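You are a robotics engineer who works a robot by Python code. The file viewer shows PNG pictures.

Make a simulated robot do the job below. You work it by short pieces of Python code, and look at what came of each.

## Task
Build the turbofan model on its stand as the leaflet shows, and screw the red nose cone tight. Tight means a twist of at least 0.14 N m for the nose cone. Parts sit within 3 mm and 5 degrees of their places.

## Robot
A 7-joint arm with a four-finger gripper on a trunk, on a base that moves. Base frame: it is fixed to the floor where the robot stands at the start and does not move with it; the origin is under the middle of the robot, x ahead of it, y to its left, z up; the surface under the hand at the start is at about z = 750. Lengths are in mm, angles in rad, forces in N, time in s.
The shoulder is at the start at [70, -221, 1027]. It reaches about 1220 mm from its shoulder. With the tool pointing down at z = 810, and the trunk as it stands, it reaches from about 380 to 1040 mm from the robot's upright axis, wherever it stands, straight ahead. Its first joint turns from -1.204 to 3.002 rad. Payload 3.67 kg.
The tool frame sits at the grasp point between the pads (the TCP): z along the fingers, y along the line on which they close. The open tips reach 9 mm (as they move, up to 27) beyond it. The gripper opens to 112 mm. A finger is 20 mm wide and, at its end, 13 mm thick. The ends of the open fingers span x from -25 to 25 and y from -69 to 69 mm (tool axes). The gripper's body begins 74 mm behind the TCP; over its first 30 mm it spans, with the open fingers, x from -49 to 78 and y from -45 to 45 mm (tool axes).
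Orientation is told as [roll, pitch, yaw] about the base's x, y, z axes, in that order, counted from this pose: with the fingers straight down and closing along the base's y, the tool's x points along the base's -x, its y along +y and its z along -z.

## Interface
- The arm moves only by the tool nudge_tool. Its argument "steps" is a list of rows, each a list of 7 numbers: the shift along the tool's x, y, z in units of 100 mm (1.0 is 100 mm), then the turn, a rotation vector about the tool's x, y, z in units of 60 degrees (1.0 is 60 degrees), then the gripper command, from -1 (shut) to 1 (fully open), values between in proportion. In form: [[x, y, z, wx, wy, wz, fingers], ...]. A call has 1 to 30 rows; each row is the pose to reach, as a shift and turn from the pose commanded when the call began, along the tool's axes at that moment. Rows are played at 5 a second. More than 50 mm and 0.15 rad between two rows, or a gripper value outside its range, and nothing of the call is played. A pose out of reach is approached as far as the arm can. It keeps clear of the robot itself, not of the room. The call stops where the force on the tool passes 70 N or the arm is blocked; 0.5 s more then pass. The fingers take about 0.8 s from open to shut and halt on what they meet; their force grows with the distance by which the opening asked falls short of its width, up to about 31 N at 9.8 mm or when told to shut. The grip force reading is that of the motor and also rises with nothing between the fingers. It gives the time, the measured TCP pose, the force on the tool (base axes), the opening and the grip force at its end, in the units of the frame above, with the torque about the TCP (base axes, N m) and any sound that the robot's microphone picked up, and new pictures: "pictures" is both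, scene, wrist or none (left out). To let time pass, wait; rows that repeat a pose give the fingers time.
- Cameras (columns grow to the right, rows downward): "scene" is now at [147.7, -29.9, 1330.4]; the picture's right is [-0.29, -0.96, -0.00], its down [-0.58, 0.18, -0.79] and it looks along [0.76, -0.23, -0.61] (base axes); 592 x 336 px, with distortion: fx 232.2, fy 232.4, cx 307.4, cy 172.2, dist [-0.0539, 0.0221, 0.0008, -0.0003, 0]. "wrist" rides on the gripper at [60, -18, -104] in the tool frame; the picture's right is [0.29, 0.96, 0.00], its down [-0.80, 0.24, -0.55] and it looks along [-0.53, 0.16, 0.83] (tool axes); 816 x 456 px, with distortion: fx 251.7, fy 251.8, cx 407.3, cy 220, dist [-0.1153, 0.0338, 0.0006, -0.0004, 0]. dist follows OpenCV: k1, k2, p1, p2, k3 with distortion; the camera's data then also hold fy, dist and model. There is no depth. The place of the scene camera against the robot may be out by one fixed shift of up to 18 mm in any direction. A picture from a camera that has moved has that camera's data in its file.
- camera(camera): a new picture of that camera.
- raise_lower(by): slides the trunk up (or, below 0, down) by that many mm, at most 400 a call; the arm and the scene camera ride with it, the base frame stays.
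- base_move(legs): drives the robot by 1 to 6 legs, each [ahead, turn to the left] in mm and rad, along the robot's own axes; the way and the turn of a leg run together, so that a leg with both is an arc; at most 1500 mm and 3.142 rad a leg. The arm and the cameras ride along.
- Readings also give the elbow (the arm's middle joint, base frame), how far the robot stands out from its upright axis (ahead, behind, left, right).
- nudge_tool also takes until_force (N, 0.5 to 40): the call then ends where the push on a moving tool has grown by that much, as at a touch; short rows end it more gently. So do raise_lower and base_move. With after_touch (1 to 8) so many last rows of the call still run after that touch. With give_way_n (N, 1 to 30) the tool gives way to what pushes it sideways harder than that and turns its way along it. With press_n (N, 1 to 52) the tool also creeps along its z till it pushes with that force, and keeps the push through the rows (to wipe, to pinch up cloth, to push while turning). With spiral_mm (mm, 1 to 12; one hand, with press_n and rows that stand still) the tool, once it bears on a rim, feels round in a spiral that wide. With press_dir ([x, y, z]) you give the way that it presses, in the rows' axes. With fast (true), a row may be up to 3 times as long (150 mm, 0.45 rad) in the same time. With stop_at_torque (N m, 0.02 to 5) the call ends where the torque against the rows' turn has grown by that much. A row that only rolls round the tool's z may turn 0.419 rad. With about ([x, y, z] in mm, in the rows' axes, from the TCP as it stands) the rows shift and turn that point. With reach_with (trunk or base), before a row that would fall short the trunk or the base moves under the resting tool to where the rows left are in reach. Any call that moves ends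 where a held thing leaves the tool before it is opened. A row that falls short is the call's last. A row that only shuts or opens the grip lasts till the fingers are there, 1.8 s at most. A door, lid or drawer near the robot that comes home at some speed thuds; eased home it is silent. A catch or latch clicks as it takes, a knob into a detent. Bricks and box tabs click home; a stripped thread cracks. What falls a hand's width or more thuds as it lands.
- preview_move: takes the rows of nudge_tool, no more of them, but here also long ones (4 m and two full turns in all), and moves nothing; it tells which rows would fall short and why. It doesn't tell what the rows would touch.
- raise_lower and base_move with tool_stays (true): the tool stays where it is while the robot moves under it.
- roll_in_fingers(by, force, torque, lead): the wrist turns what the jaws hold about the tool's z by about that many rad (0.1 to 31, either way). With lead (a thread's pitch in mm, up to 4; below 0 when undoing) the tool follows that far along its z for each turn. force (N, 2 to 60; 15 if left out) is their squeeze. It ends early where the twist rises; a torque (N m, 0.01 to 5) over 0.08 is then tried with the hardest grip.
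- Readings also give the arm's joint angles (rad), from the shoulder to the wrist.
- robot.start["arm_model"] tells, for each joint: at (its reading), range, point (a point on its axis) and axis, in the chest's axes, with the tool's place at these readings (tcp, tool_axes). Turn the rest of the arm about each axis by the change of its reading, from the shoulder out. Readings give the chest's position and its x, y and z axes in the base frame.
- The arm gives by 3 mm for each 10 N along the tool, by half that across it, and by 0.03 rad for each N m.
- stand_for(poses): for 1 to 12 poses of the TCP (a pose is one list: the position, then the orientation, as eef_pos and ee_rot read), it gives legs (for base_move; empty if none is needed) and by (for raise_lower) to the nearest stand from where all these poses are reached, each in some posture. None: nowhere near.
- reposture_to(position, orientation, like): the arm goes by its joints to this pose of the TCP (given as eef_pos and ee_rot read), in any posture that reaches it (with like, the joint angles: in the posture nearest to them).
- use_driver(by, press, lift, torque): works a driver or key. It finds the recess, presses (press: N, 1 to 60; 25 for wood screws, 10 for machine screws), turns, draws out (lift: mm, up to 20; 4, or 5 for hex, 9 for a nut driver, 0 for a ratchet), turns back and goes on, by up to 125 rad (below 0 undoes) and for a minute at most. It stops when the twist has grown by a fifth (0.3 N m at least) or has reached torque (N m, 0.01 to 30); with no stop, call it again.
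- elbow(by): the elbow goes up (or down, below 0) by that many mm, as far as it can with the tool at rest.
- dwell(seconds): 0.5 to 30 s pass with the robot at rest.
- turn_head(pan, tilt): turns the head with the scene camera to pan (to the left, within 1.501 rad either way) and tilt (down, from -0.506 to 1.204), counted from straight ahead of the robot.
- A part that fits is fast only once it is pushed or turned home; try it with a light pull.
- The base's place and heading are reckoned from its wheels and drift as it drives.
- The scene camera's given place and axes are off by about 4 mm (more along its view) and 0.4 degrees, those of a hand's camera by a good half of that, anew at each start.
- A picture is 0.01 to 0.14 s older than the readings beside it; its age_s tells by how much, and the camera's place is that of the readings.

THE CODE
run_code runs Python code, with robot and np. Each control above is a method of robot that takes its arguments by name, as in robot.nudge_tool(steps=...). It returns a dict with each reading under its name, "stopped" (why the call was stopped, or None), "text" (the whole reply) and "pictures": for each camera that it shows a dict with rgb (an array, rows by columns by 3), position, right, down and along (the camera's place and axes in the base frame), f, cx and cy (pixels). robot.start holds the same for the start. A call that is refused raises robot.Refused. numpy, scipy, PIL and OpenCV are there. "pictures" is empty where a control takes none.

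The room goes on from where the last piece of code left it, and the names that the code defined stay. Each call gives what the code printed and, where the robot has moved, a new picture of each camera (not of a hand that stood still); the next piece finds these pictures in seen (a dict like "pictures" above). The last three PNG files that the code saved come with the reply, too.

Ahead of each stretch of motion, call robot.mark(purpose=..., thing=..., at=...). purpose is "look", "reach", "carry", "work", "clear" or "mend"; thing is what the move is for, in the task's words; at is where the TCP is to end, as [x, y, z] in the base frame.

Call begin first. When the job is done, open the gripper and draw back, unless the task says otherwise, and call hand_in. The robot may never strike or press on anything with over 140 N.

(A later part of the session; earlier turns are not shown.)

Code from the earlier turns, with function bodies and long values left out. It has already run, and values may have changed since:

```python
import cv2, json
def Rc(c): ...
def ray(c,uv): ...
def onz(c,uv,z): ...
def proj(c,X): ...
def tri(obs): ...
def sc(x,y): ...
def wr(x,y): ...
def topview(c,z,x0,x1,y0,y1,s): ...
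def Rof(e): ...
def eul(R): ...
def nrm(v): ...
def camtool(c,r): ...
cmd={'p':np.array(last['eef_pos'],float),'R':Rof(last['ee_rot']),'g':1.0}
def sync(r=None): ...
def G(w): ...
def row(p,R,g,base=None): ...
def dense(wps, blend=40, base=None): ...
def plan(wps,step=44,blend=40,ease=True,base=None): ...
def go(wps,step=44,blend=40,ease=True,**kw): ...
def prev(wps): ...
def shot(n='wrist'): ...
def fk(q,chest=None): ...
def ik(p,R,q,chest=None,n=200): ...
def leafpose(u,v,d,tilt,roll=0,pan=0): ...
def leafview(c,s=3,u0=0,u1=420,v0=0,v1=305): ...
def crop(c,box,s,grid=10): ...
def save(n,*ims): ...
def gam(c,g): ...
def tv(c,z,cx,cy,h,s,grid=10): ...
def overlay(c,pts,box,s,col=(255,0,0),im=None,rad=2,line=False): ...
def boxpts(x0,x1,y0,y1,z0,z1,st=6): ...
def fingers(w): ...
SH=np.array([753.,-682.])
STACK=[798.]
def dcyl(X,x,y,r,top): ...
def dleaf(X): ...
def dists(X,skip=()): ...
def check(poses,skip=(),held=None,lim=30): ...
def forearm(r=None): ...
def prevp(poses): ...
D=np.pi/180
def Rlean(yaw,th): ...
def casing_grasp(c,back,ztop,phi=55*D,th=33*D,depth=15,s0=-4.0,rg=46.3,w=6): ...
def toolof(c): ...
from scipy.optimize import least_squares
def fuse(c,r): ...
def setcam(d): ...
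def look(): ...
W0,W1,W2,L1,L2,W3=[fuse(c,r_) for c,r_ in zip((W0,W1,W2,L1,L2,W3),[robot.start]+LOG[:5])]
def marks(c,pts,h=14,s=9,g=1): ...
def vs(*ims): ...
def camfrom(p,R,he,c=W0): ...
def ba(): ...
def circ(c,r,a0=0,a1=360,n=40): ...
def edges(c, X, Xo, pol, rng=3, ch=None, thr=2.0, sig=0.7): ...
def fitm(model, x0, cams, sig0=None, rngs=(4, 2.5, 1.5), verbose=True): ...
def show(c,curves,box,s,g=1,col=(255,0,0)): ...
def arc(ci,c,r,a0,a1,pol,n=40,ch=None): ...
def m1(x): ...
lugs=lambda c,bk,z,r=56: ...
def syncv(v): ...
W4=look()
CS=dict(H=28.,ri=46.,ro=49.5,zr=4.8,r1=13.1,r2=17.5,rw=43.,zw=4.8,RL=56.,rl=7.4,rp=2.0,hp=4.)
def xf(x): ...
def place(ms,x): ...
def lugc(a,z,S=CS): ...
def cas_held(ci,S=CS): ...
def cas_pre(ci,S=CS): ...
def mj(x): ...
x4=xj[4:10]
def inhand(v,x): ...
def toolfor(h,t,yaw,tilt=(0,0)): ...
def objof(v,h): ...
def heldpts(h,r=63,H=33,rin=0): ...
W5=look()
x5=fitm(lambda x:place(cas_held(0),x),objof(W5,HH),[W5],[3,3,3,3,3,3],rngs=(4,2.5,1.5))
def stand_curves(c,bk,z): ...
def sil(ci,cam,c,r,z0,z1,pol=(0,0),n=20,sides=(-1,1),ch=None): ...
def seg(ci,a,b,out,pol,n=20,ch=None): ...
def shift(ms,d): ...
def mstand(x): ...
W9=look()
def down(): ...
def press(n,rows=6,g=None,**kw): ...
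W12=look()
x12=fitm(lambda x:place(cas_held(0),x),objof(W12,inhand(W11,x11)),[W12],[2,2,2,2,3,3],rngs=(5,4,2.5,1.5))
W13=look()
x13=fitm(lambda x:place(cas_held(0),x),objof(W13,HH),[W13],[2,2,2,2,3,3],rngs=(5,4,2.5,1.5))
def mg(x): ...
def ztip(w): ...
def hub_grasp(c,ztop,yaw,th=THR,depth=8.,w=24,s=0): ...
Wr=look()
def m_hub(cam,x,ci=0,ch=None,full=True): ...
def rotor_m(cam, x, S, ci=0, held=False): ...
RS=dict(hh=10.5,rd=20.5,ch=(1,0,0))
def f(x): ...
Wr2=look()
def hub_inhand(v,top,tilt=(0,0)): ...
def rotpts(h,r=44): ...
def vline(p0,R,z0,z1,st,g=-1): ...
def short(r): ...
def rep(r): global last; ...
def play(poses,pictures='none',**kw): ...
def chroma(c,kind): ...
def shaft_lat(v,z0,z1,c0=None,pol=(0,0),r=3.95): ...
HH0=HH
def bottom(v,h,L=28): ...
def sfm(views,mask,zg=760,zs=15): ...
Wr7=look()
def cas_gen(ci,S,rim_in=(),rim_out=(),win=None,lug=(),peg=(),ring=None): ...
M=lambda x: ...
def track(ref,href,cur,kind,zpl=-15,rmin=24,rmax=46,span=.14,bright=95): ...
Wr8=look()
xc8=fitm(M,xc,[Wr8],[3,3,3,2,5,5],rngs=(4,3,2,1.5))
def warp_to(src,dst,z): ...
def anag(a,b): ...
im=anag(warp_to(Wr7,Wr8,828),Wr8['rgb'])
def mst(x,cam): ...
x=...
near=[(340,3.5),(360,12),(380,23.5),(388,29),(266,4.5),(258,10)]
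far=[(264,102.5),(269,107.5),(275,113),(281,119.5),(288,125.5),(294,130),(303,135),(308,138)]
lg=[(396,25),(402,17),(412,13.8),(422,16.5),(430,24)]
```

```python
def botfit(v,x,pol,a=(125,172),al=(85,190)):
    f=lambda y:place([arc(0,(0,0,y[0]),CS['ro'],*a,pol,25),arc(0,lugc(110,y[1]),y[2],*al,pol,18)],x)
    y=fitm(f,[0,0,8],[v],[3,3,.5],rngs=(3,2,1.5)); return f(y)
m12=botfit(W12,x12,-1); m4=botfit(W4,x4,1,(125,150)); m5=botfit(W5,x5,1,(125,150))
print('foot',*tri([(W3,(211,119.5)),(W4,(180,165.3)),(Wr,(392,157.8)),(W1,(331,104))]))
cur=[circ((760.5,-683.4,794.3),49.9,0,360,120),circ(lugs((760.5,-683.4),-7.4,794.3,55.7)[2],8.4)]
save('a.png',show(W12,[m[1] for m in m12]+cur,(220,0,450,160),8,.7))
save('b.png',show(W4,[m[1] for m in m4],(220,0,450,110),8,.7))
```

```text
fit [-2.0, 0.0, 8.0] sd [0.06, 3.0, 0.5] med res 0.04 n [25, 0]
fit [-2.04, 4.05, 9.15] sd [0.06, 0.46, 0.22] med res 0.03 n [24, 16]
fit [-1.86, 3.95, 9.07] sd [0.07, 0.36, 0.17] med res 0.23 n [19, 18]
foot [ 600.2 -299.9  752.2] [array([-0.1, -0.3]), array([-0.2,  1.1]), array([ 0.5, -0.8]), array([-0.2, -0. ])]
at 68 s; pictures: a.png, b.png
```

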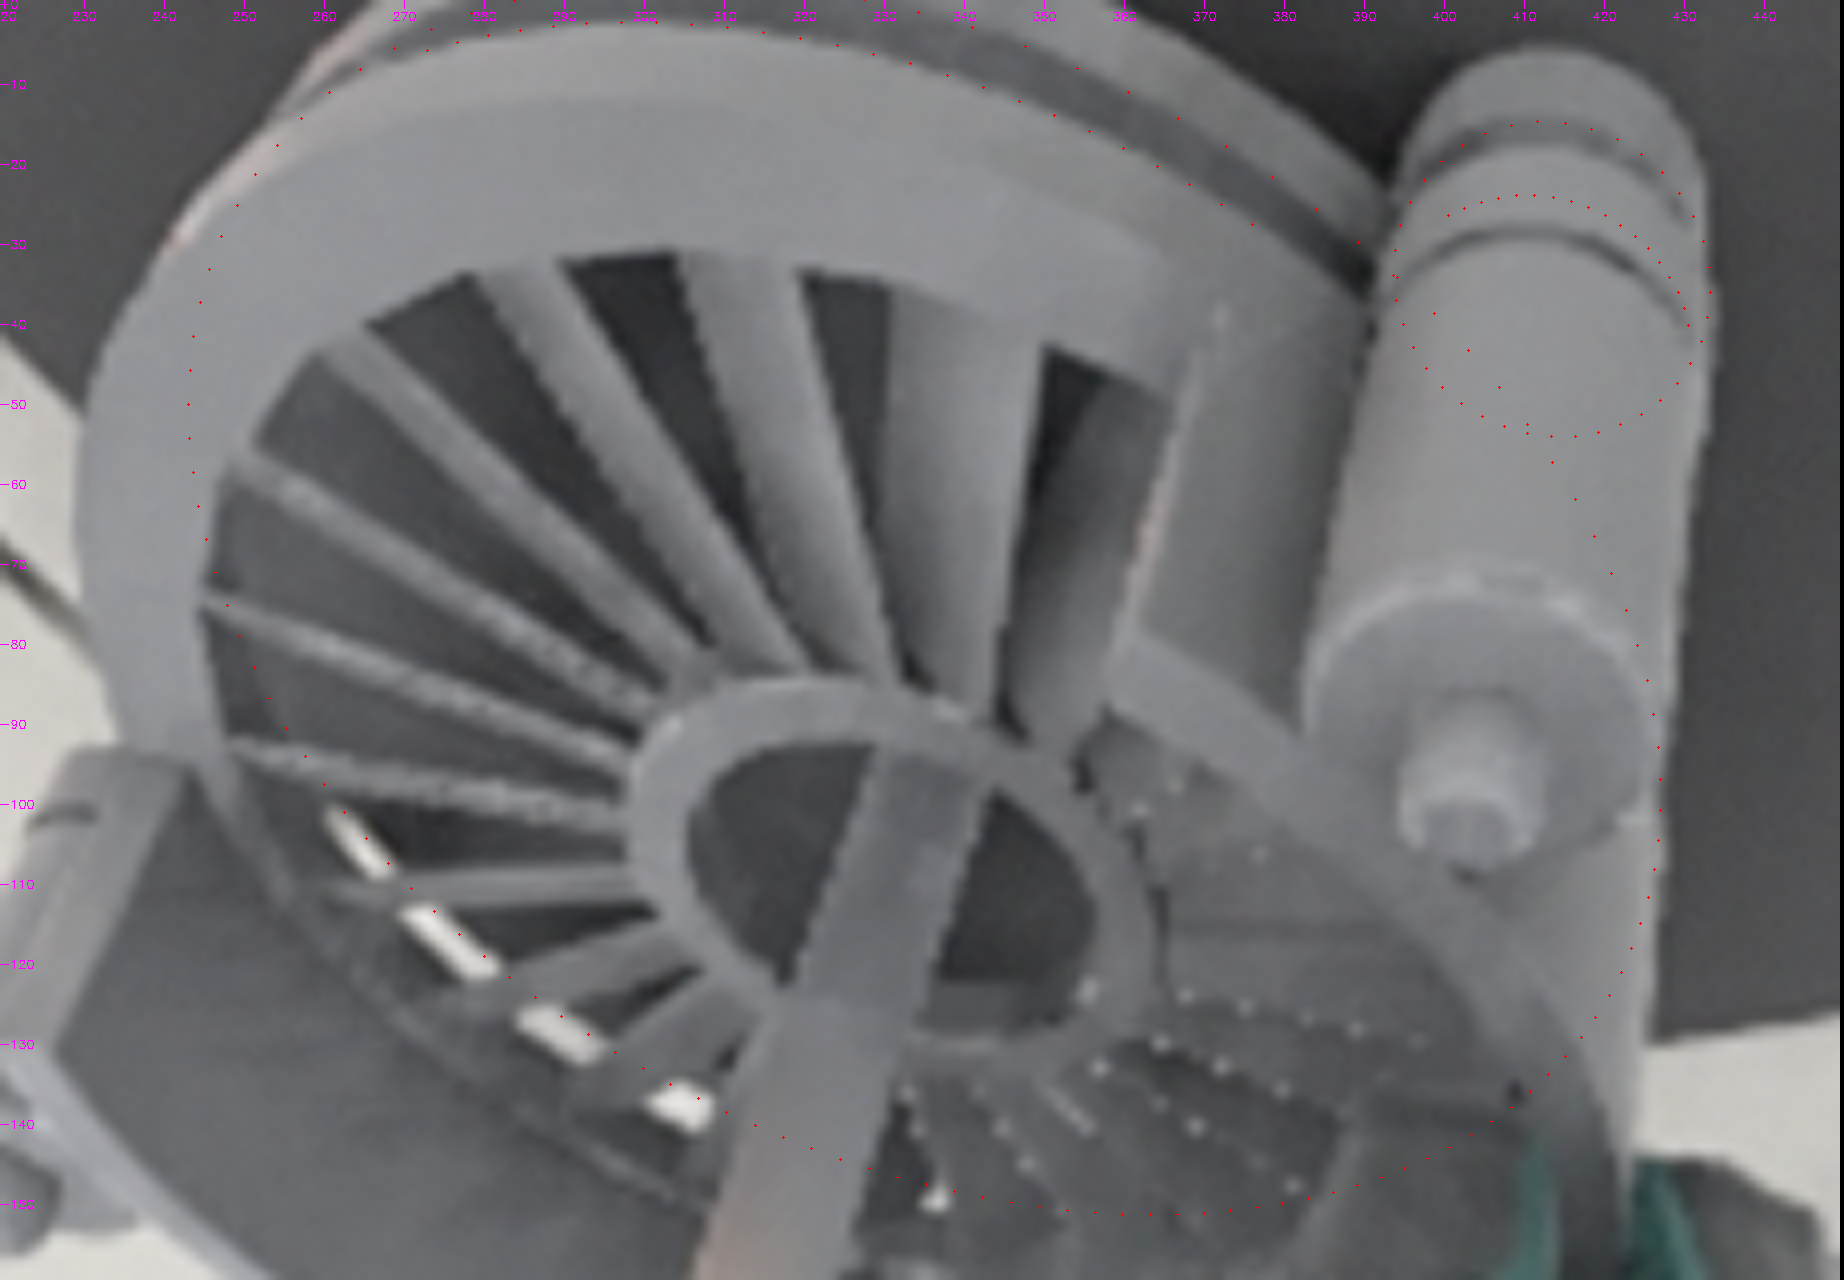

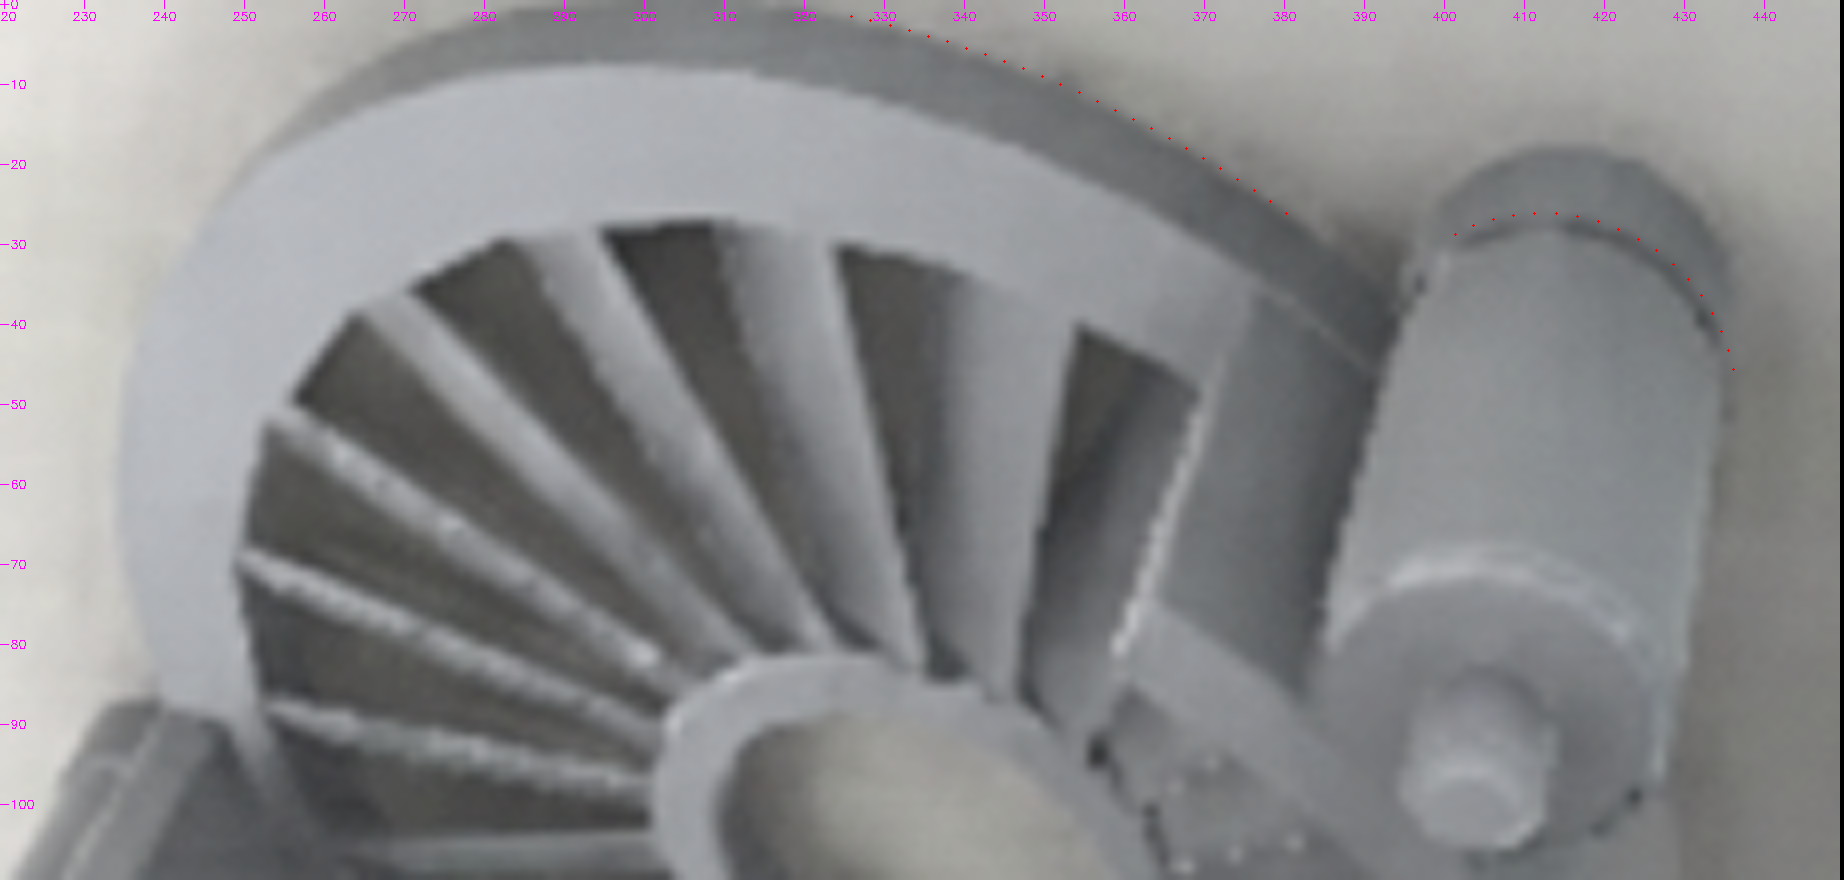

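```python
TZ=748.5; TIPZ=1035.4
for k in('H','zr','zw'): CS[k]+=2.0
syncv(Wr8); p0=cmd['p'].copy();R=cmd['R']; g=G(20)
robot.mark(purpose='carry',thing='red rotor',at=(p0+[0,0,-18]).tolist())
r=play(vline(p0,R,0,-26,2.5,g),until_force=3.5)
Wr9=look();H9=track(Wr2,HH0,Wr9,'red');print(objof(Wr9,H9))
xc9=fitm(M,xc8-[0,0,2,0,0,0],[Wr9],[3,3,3,2,5,5],rngs=(7,5,3,2,1.5))
def lugpos(x): R,t=xf(x);return [(R@lugc(a,0)+t).round(1).tolist() for a in(-110,0,110)]
print(lugpos(xc9))
save('a.png',show(Wr9,[m[1] for m in M(xc9)],(280,0,600,220),5,.7))
```

```text
t 69.5 pos [760.5, -685.8, 859.0] F [-1.6, -0.8, -1.0] mF None T [-0.01, 0.1, 0.0] w 23.5 gf 9.5 q7 2.056 elbz 1336.1 STOP stopped in row 6: the force on the tool changed by as much as was asked; the commanded pose now lies on the ro
track shift [-0.05, -0.29, 2.31] rot deg [0.14, -0.31, 0.48] n 410
[ 758.9 -684.6  833.8  -65.6    1.3    0.3]
fit [758.22, -684.22, 796.55, -6.61, 2.27, -2.0] sd [0.06, 0.08, 0.08, 0.09, 0.08, 0.11] med res 0.23 n [33, 12, 25, 21, 15, 14, 5, 12]
[[733.3, -733.9, 793.7], [813.5, -690.7, 798.2], [745.3, -630.1, 798.2]]
at 70 s; pictures: scene, wrist, a.png
```

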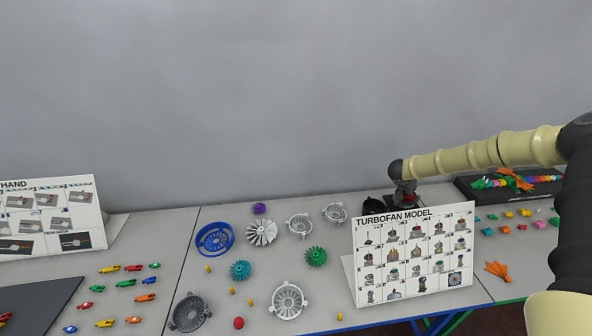

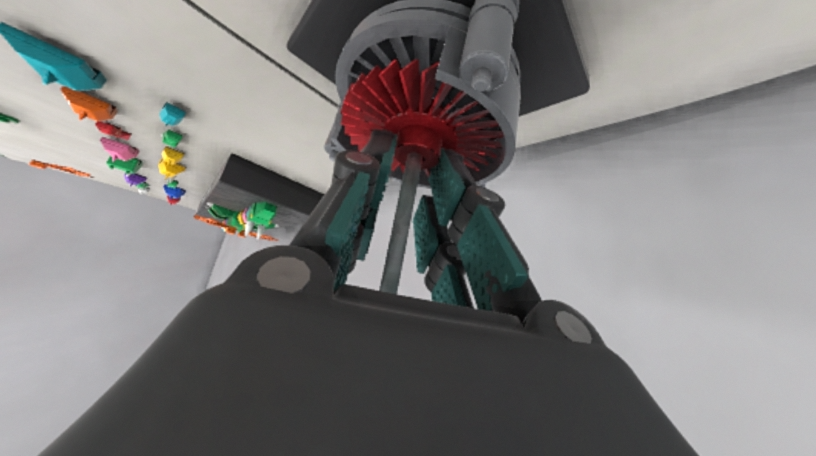

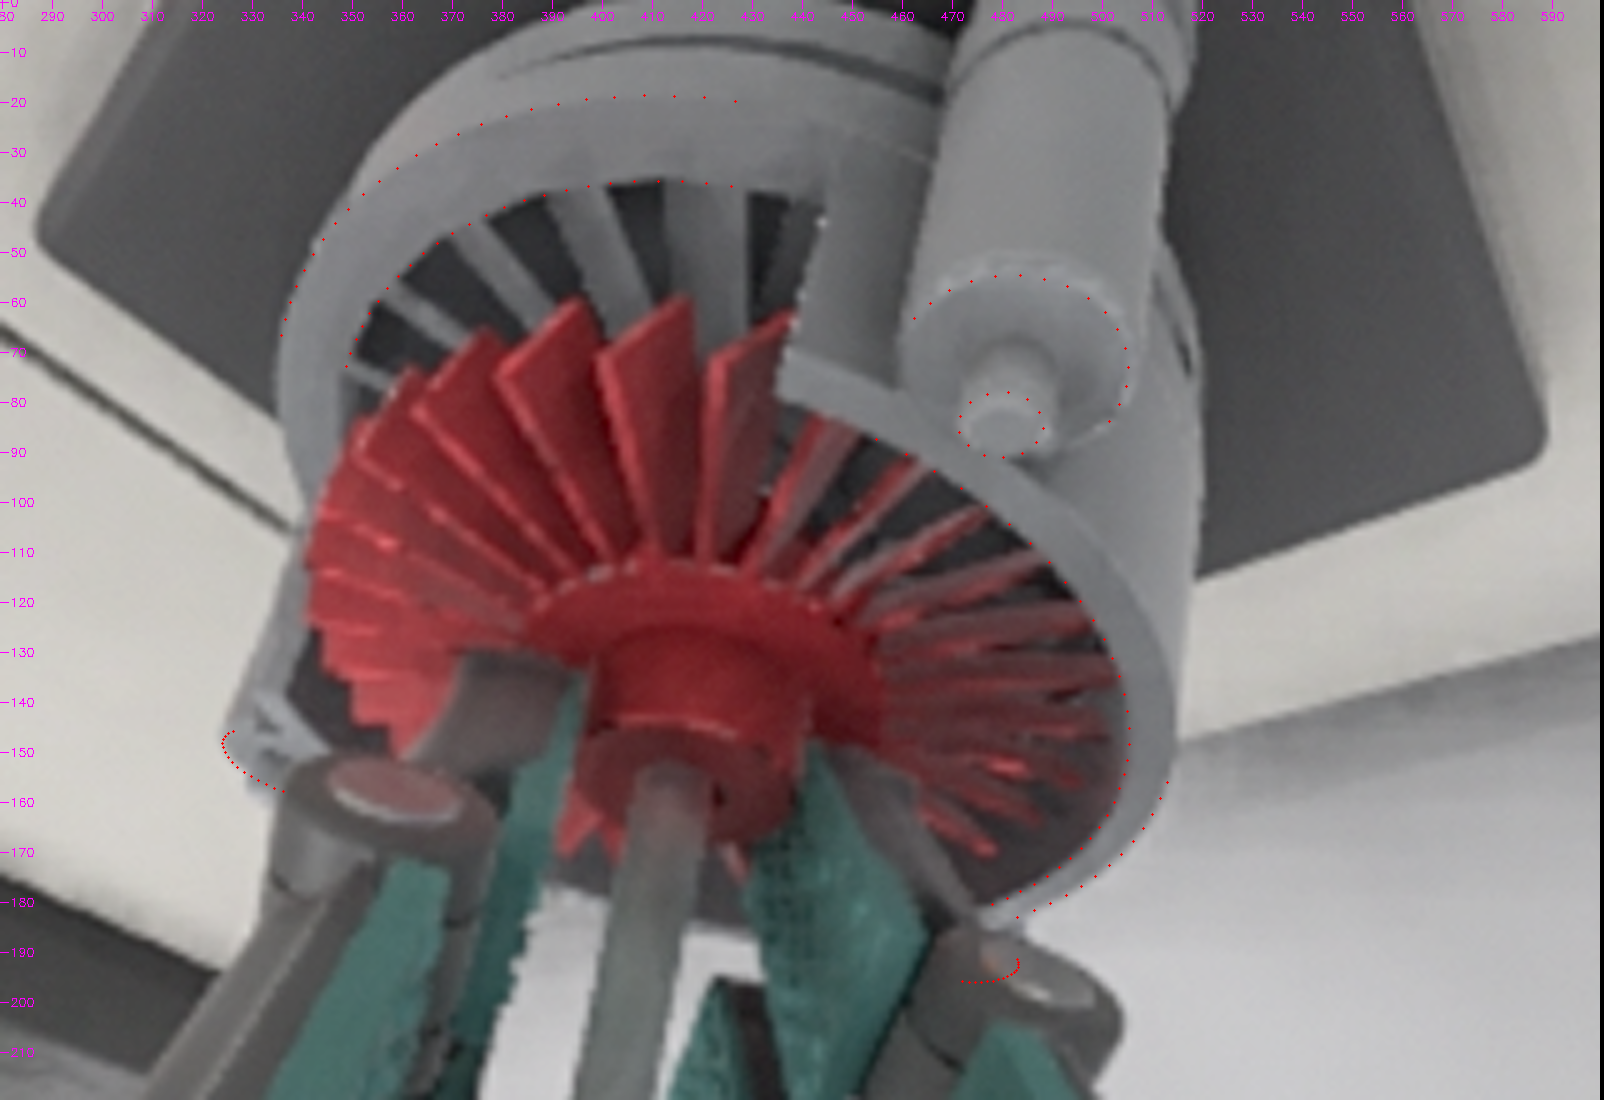

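```python
syncv(Wr9); p0=cmd['p'].copy();R=cmd['R']
Rx,tx=xf(xc9); Lg=Rx@lugc(110,CS['H'])+tx; print(Lg)
yawL=(xc9[3]+110-180)*D
pl,Rl=hub_grasp(Lg[:2],Lg[2],yawL,th=41*D,depth=6,w=16,s=1.5)
path=[(p0,R,G(32))]+plan([(p0+[0,0,17],R,G(32),8),(pl+[0,0,17],Rl,G(30),8),(pl,Rl,G(26))],step=16)
check(path,skip=('stack',),lim=25)
robot.mark(purpose='mend',thing='first grey casing',at=pl.tolist())
r=play(path+[(pl,Rl,G(11))]*2)
Wl=look()
M2=lambda x:place(cas_gen(0,CS,[(-100,-20,1),(20,70,1)],[(20,70,0)],(150,225),[(110,60,160),(-110,-190,-60),(0,-30,70)],[110]),x)
xl=fitm(M2,xc9,[Wl],[2,2,2,1,1,1],rngs=(5,3,2,1.5));print(lugpos(xl))
save('a.png',show(Wl,[m[1] for m in M2(xl)],(260,40,560,260),5,.7))
```

```text
[ 744.3 -631.3  828.5]
clear: {'shaft': (7, 0.0)} wrist-shoulder 725 746 rows 8
t 72.5 pos [744.4, -629.3, 858.7] F [-0.1, 0.4, 0.4] mF [-0.29, 0.0, -0.03] T [0.04, 0.03, 0.01] w 16.2 gf 13.1 q7 2.253 elbz 1339.6 
fit [757.26, -682.66, 796.85, -6.45, 2.18, -2.01] sd [0.08, 0.29, 0.17, 0.14, 0.09, 0.14] med res 0.25 n [5, 1, 0, 22, 18, 16, 7, 11, 8]
[[732.5, -732.4, 794.1], [812.5, -688.9, 798.5], [744.2, -628.6, 798.5]]
at 73 s; pictures: scene, wrist, a.png
```

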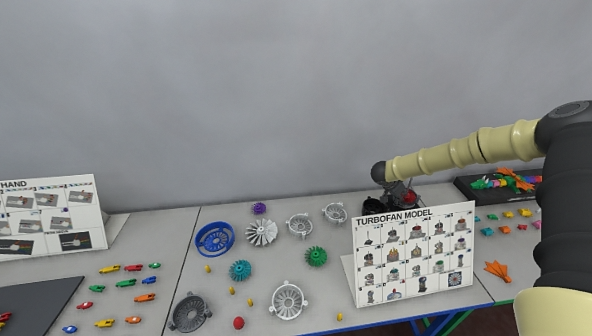

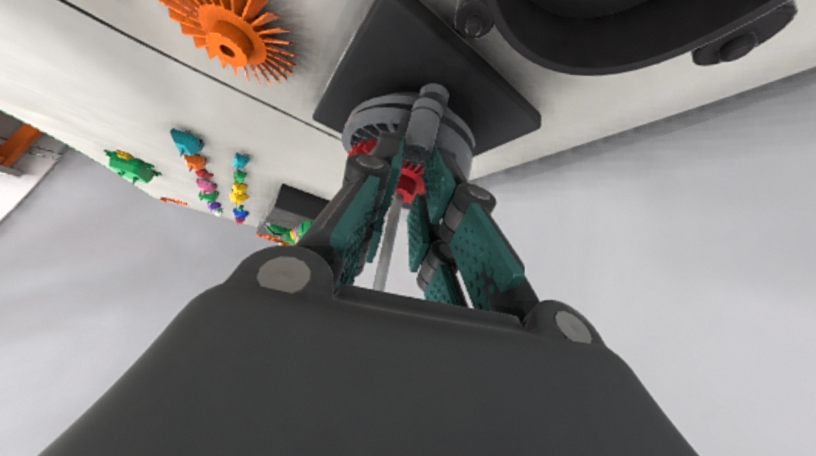

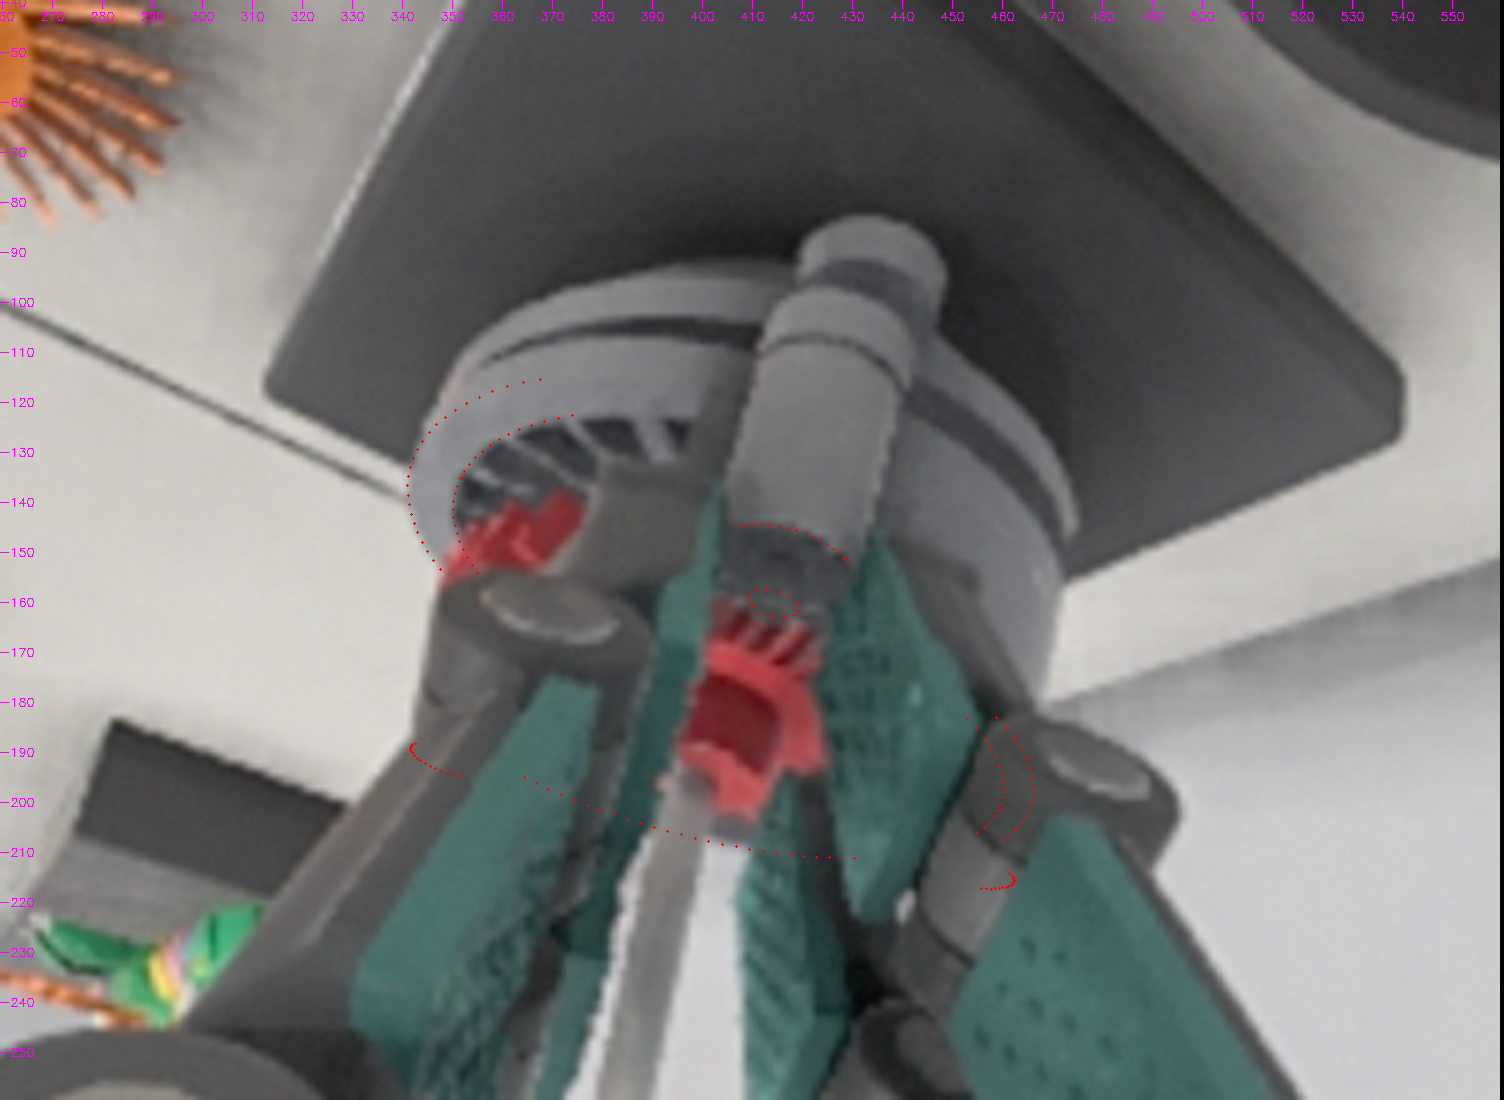

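```python
f1=lambda y:[arc(0,(y[0],y[1],793.5),8.1,40,165,1,20),arc(0,(y[0],y[1],787.5),8.1,25,180,-1,24)]
y1=fitm(f1,[747,-629,],[Wl],[3,3],rngs=(3,2,1.5))
f2=lambda y:[arc(0,(y[0],y[1],798.4),8.1,45,150,-1,20)]+sil(0,Wl,(y[0]-.3,y[1]-.4),8.1,804,815,(-1,-1),8)
y2=fitm(f2,[744.2,-628.6],[Wl],[3,3],rngs=(3,2,1.5))
print(y1-y2)
save('a.png',show(Wl,[m[1] for m in f1(y1)+f2(y2)],(390,70,470,150),12,.7))
```

```text
fit [746.23, -628.56] sd [0.08, 0.07] med res 0.21 n [18, 24]
fit [744.27, -629.57] sd [0.07, 0.07] med res 0.04 n [20, 8, 8]
[2. 1.]
at 73 s; pictures: a.png
```

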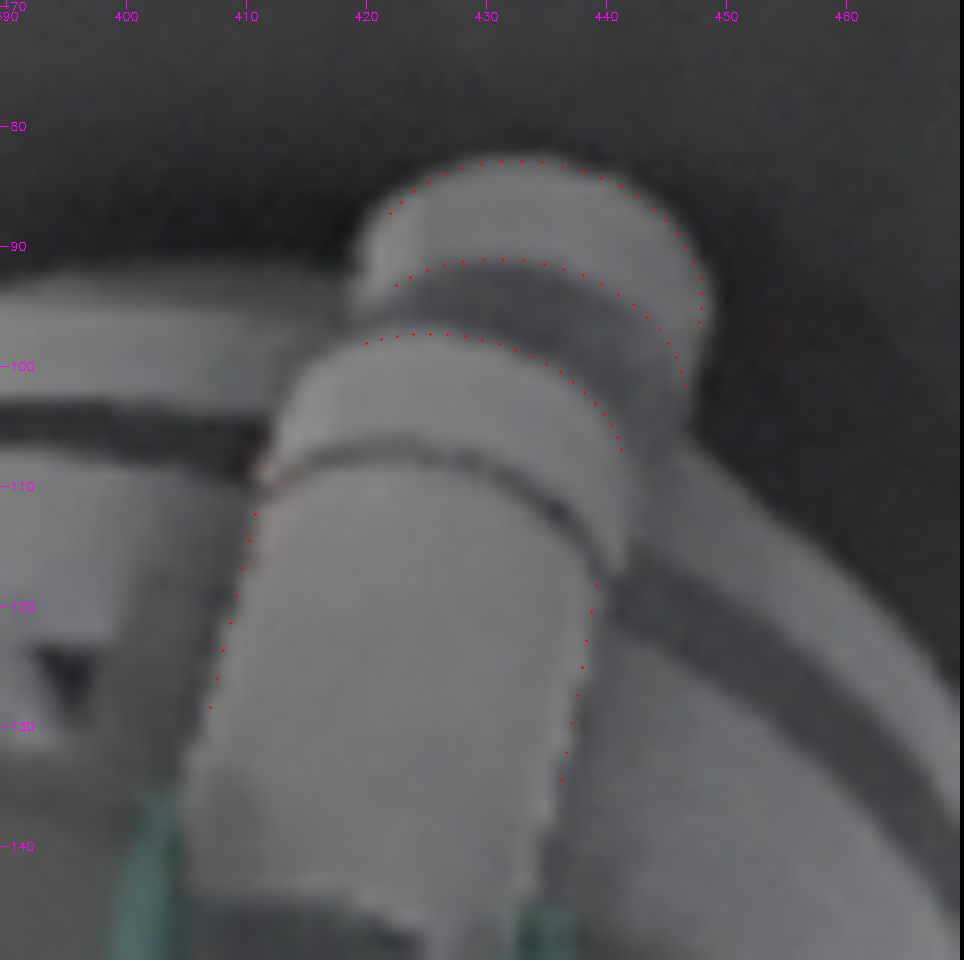

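```python
syncv(Wl); p0=cmd['p'].copy();R=cmd['R']; g=G(11)
a=p0+[2.4,.7,0]; b=a+[.8,.8,-5]; c=b+[0,0,-6]
robot.mark(purpose='mend',thing='first grey casing',at=b.tolist())
r=play([(p0+[1.2,.35,0],R,g),(a,R,g),(a,R,g)]+[(a+(b-a)*u,R,g) for u in(.25,.5,.75,1)]+[(b+(c-b)*u,R,g) for u in(.33,.66,1)],until_force=4)
Wl2=look()
save('a.png',crop(gam(Wl2,.7),(320,60,500,220),7))
```

```text
t 75.0 pos [746.0, -628.8, 853.4] F [0.2, -0.6, -0.8] mF None T [0.03, 0.01, 0.01] w 16.2 gf 13.2 q7 2.26 elbz 1338.3 STOP stopped in row 10: the force on the tool changed by as much as was asked; the commanded pose now lies on the r
at 75 s; pictures: scene, wrist, a.png
```

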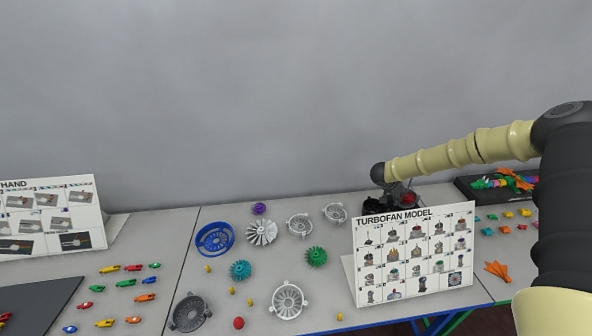

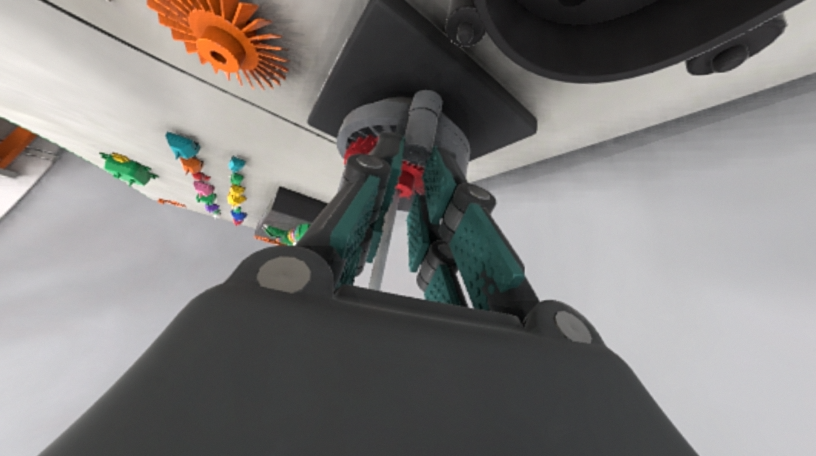

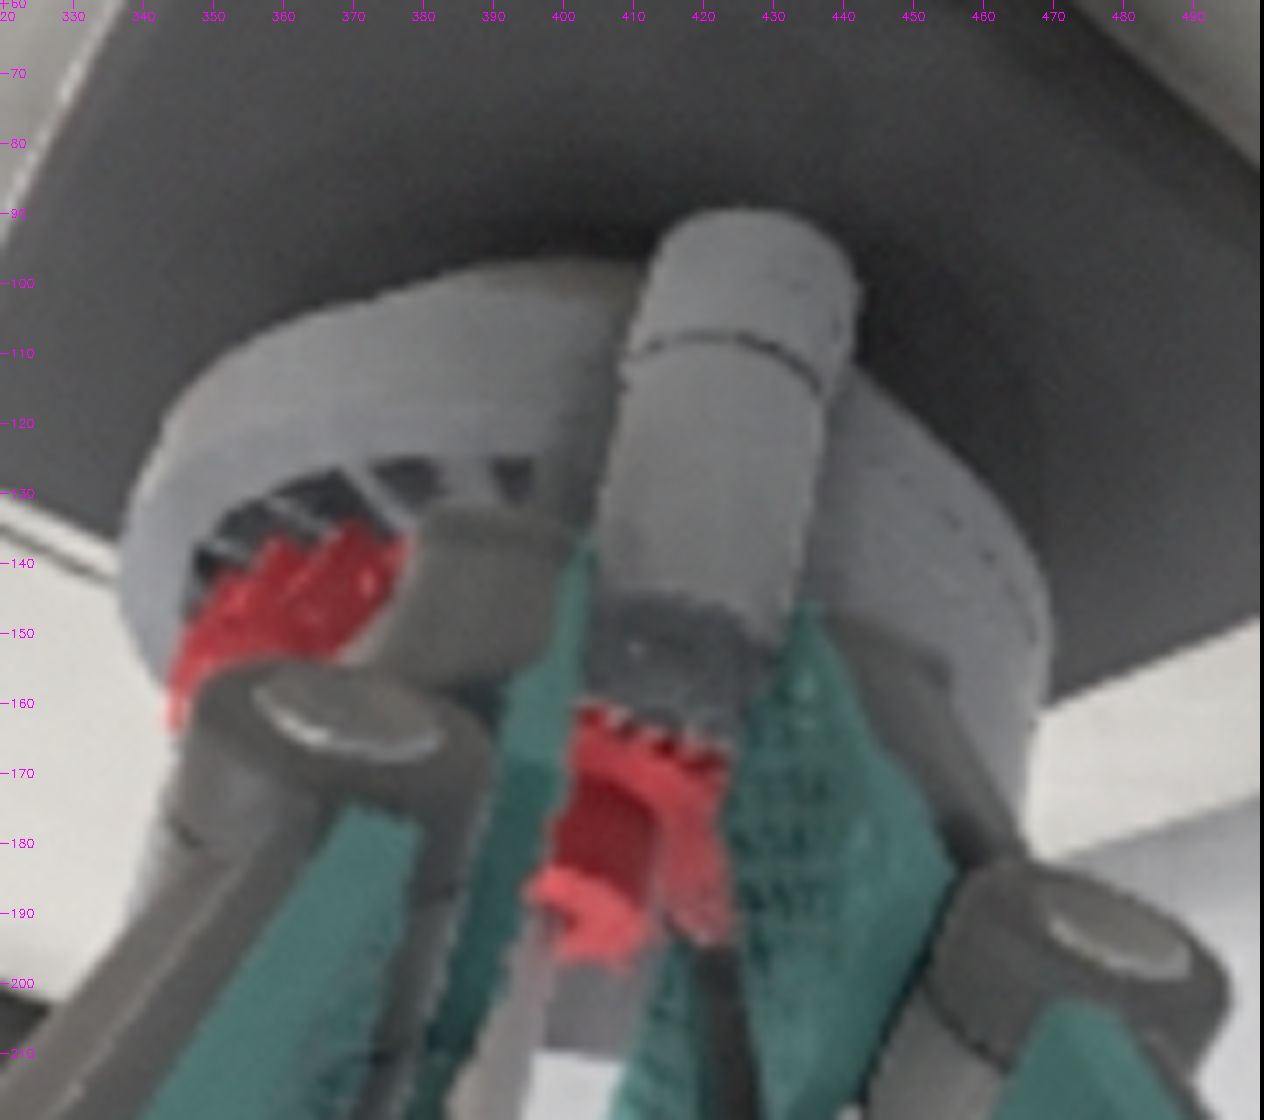

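```python
robot.mark(purpose='work',thing='first grey casing',at=cmd['p'].tolist())
z0=cmd['p'][2]
r=press(12,rows=5,g=-1); cmd['g']=-1
Wl3=look()
p=cmd['p'].copy();R=cmd['R']
r=play([(p+[0,0,3],R,-1),(p+[0,0,6],R,-1),(p+[0,0,8],R,-1)]+[(p+[0,0,9],R,-1)]*4)
Wl4=look();print(Wl2['tp'],Wl3['tp'],Wl4['tp'])
save('a.png',crop(gam(Wl3,.7),(320,60,500,220),5),crop(gam(Wl4,.7),(320,60,500,220),5))
```

```text
t 76.7 pos [746.2, -628.6, 853.3] F [-0.6, -2.3, 12.3] mF [-0.41, -2.2, 12.5] T [-0.08, 0.06, 0.02] w 16.2 gf 30.8 q7 2.262 elbz 1338.3 
t 78.1 pos [747.3, -630.5, 856.3] F [1.0, 0.2, 0.1] mF [0.44, 0.44, -0.12] T [0.03, 0.01, -0.01] w 16.2 gf 30.4 q7 2.257 elbz 1340.5 
[ 745.8 -628.3  853.4] [ 746.3 -628.2  853.7] [ 746.5 -630.3  856.8]
at 78 s; pictures: scene, wrist, a.png
```

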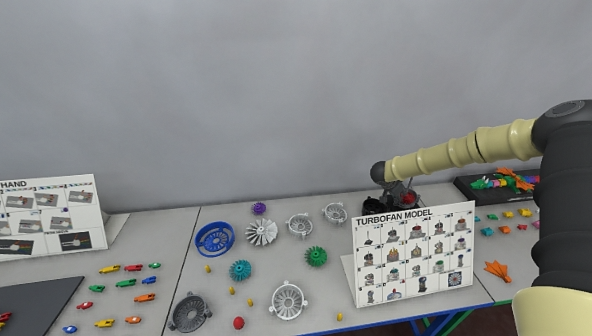

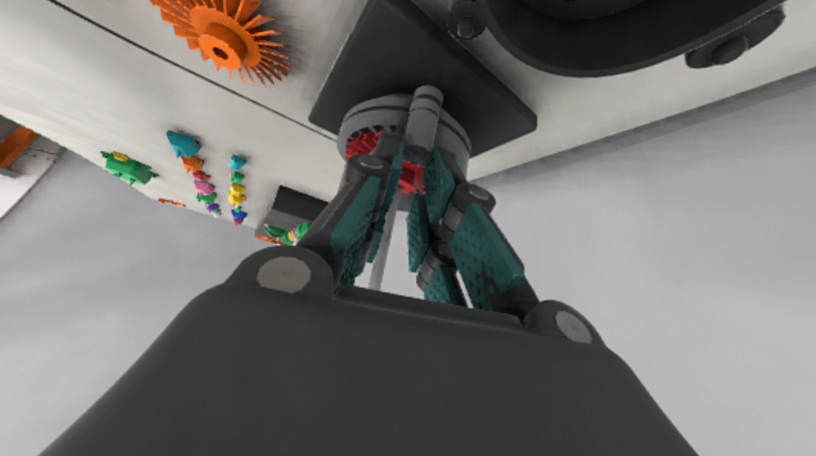

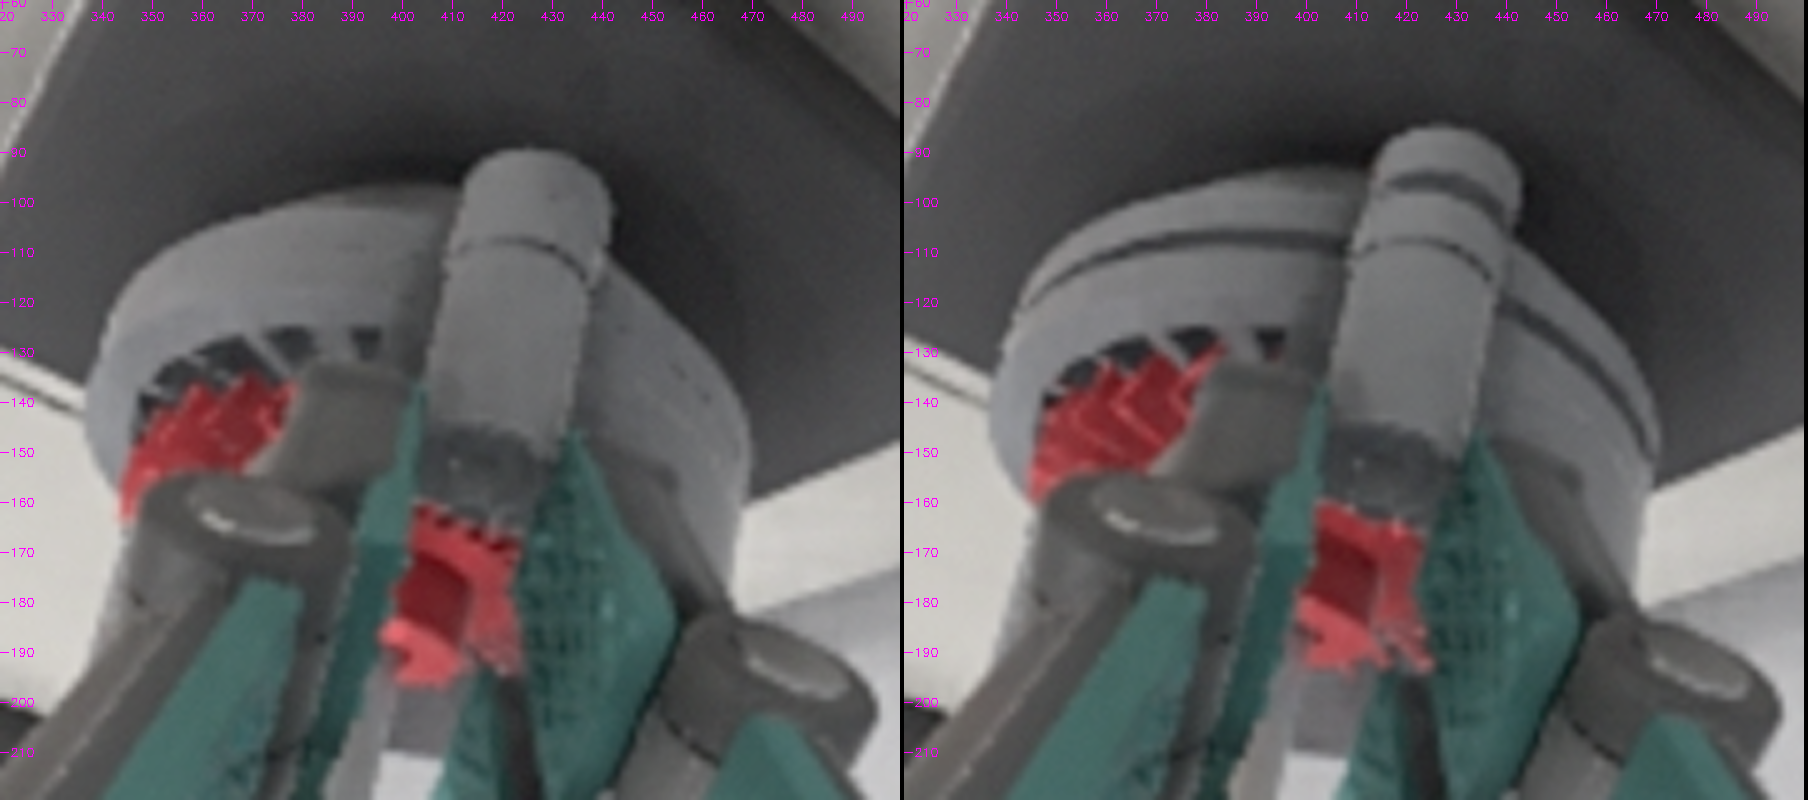

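```python
p=cmd['p'].copy();R=cmd['R']
robot.mark(purpose='work',thing='first grey casing',at=(p-[0,0,3]).tolist())
r=play(vline(p,R,0,-8,2),until_force=4)
print(r['eef_pos'])
p=cmd['p'].copy()
SH[:]=[759.2,-684.0];BK=-7.6;Z0=793.5;STACK[0]=829
robot.mark(purpose='clear',thing='first grey casing',at=(p+[-10,10,55]).tolist())
r=play([(p,R,G(28))]+plan([(p+[0,0,20],R,G(30),8),(p+[-8,5,55],R,G(30))],step=25))
Wv=look()
M3=lambda x:place(cas_gen(0,CS,[(-100,100,1)],[(-100,-15,0),(15,60,0)],(135,235),[(110,30,200),(-110,-190,-60),(0,-30,70)],[110]),x)
xv=fitm(M3,[*SH,Z0,BK,0,0],[Wv],[2,2,2,1,1,1],rngs=(4,3,2,1.5));print(lugpos(xv))
xr=fitm(lambda x:rotor_m(Wv,np.r_[xv[:2],x[0],0,0],RS),[Z0+30],[Wv],[4],rngs=(5,3,2))
save('a.png',show(Wv,[m[1] for m in M3(xv)+rotor_m(Wv,np.r_[xv[:2],xr[0],0,0],RS)],(300,0,540,170),7,.7))
```

```text
t 79.5 pos [747.7, -629.5, 853.4] F [0.0, 1.3, 0.1] mF None T [0.13, 0.02, 0.04] w 16.2 gf 30.9 q7 2.26 elbz 1339.2 STOP stopped in row 4: the force on the tool changed by as much as was asked; the commanded pose now lies on the ro
[747.7, -629.5, 853.4]
t 81.0 pos [738.9, -623.3, 907.7] F [-0.1, 0.0, 0.7] mF None T [0.02, 0.01, -0.03] w 29.9 gf 0.0 q7 2.222 elbz 1364.4 
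fit [757.8, -684.92, 792.88, -8.05, 0.22, 0.64] sd [0.09, 0.18, 0.14, 0.12, 0.09, 0.12] med res 0.24 n [53, 22, 13, 22, 22, 13, 6, 9, 12]
[[731.6, -734.0, 793.0], [812.9, -692.7, 792.2], [746.3, -630.5, 793.2]]
fit [822.76] sd [0.08] med res 0.5 n [19, 20, 24, 38, 10]
at 81 s; pictures: scene, wrist, a.png
```

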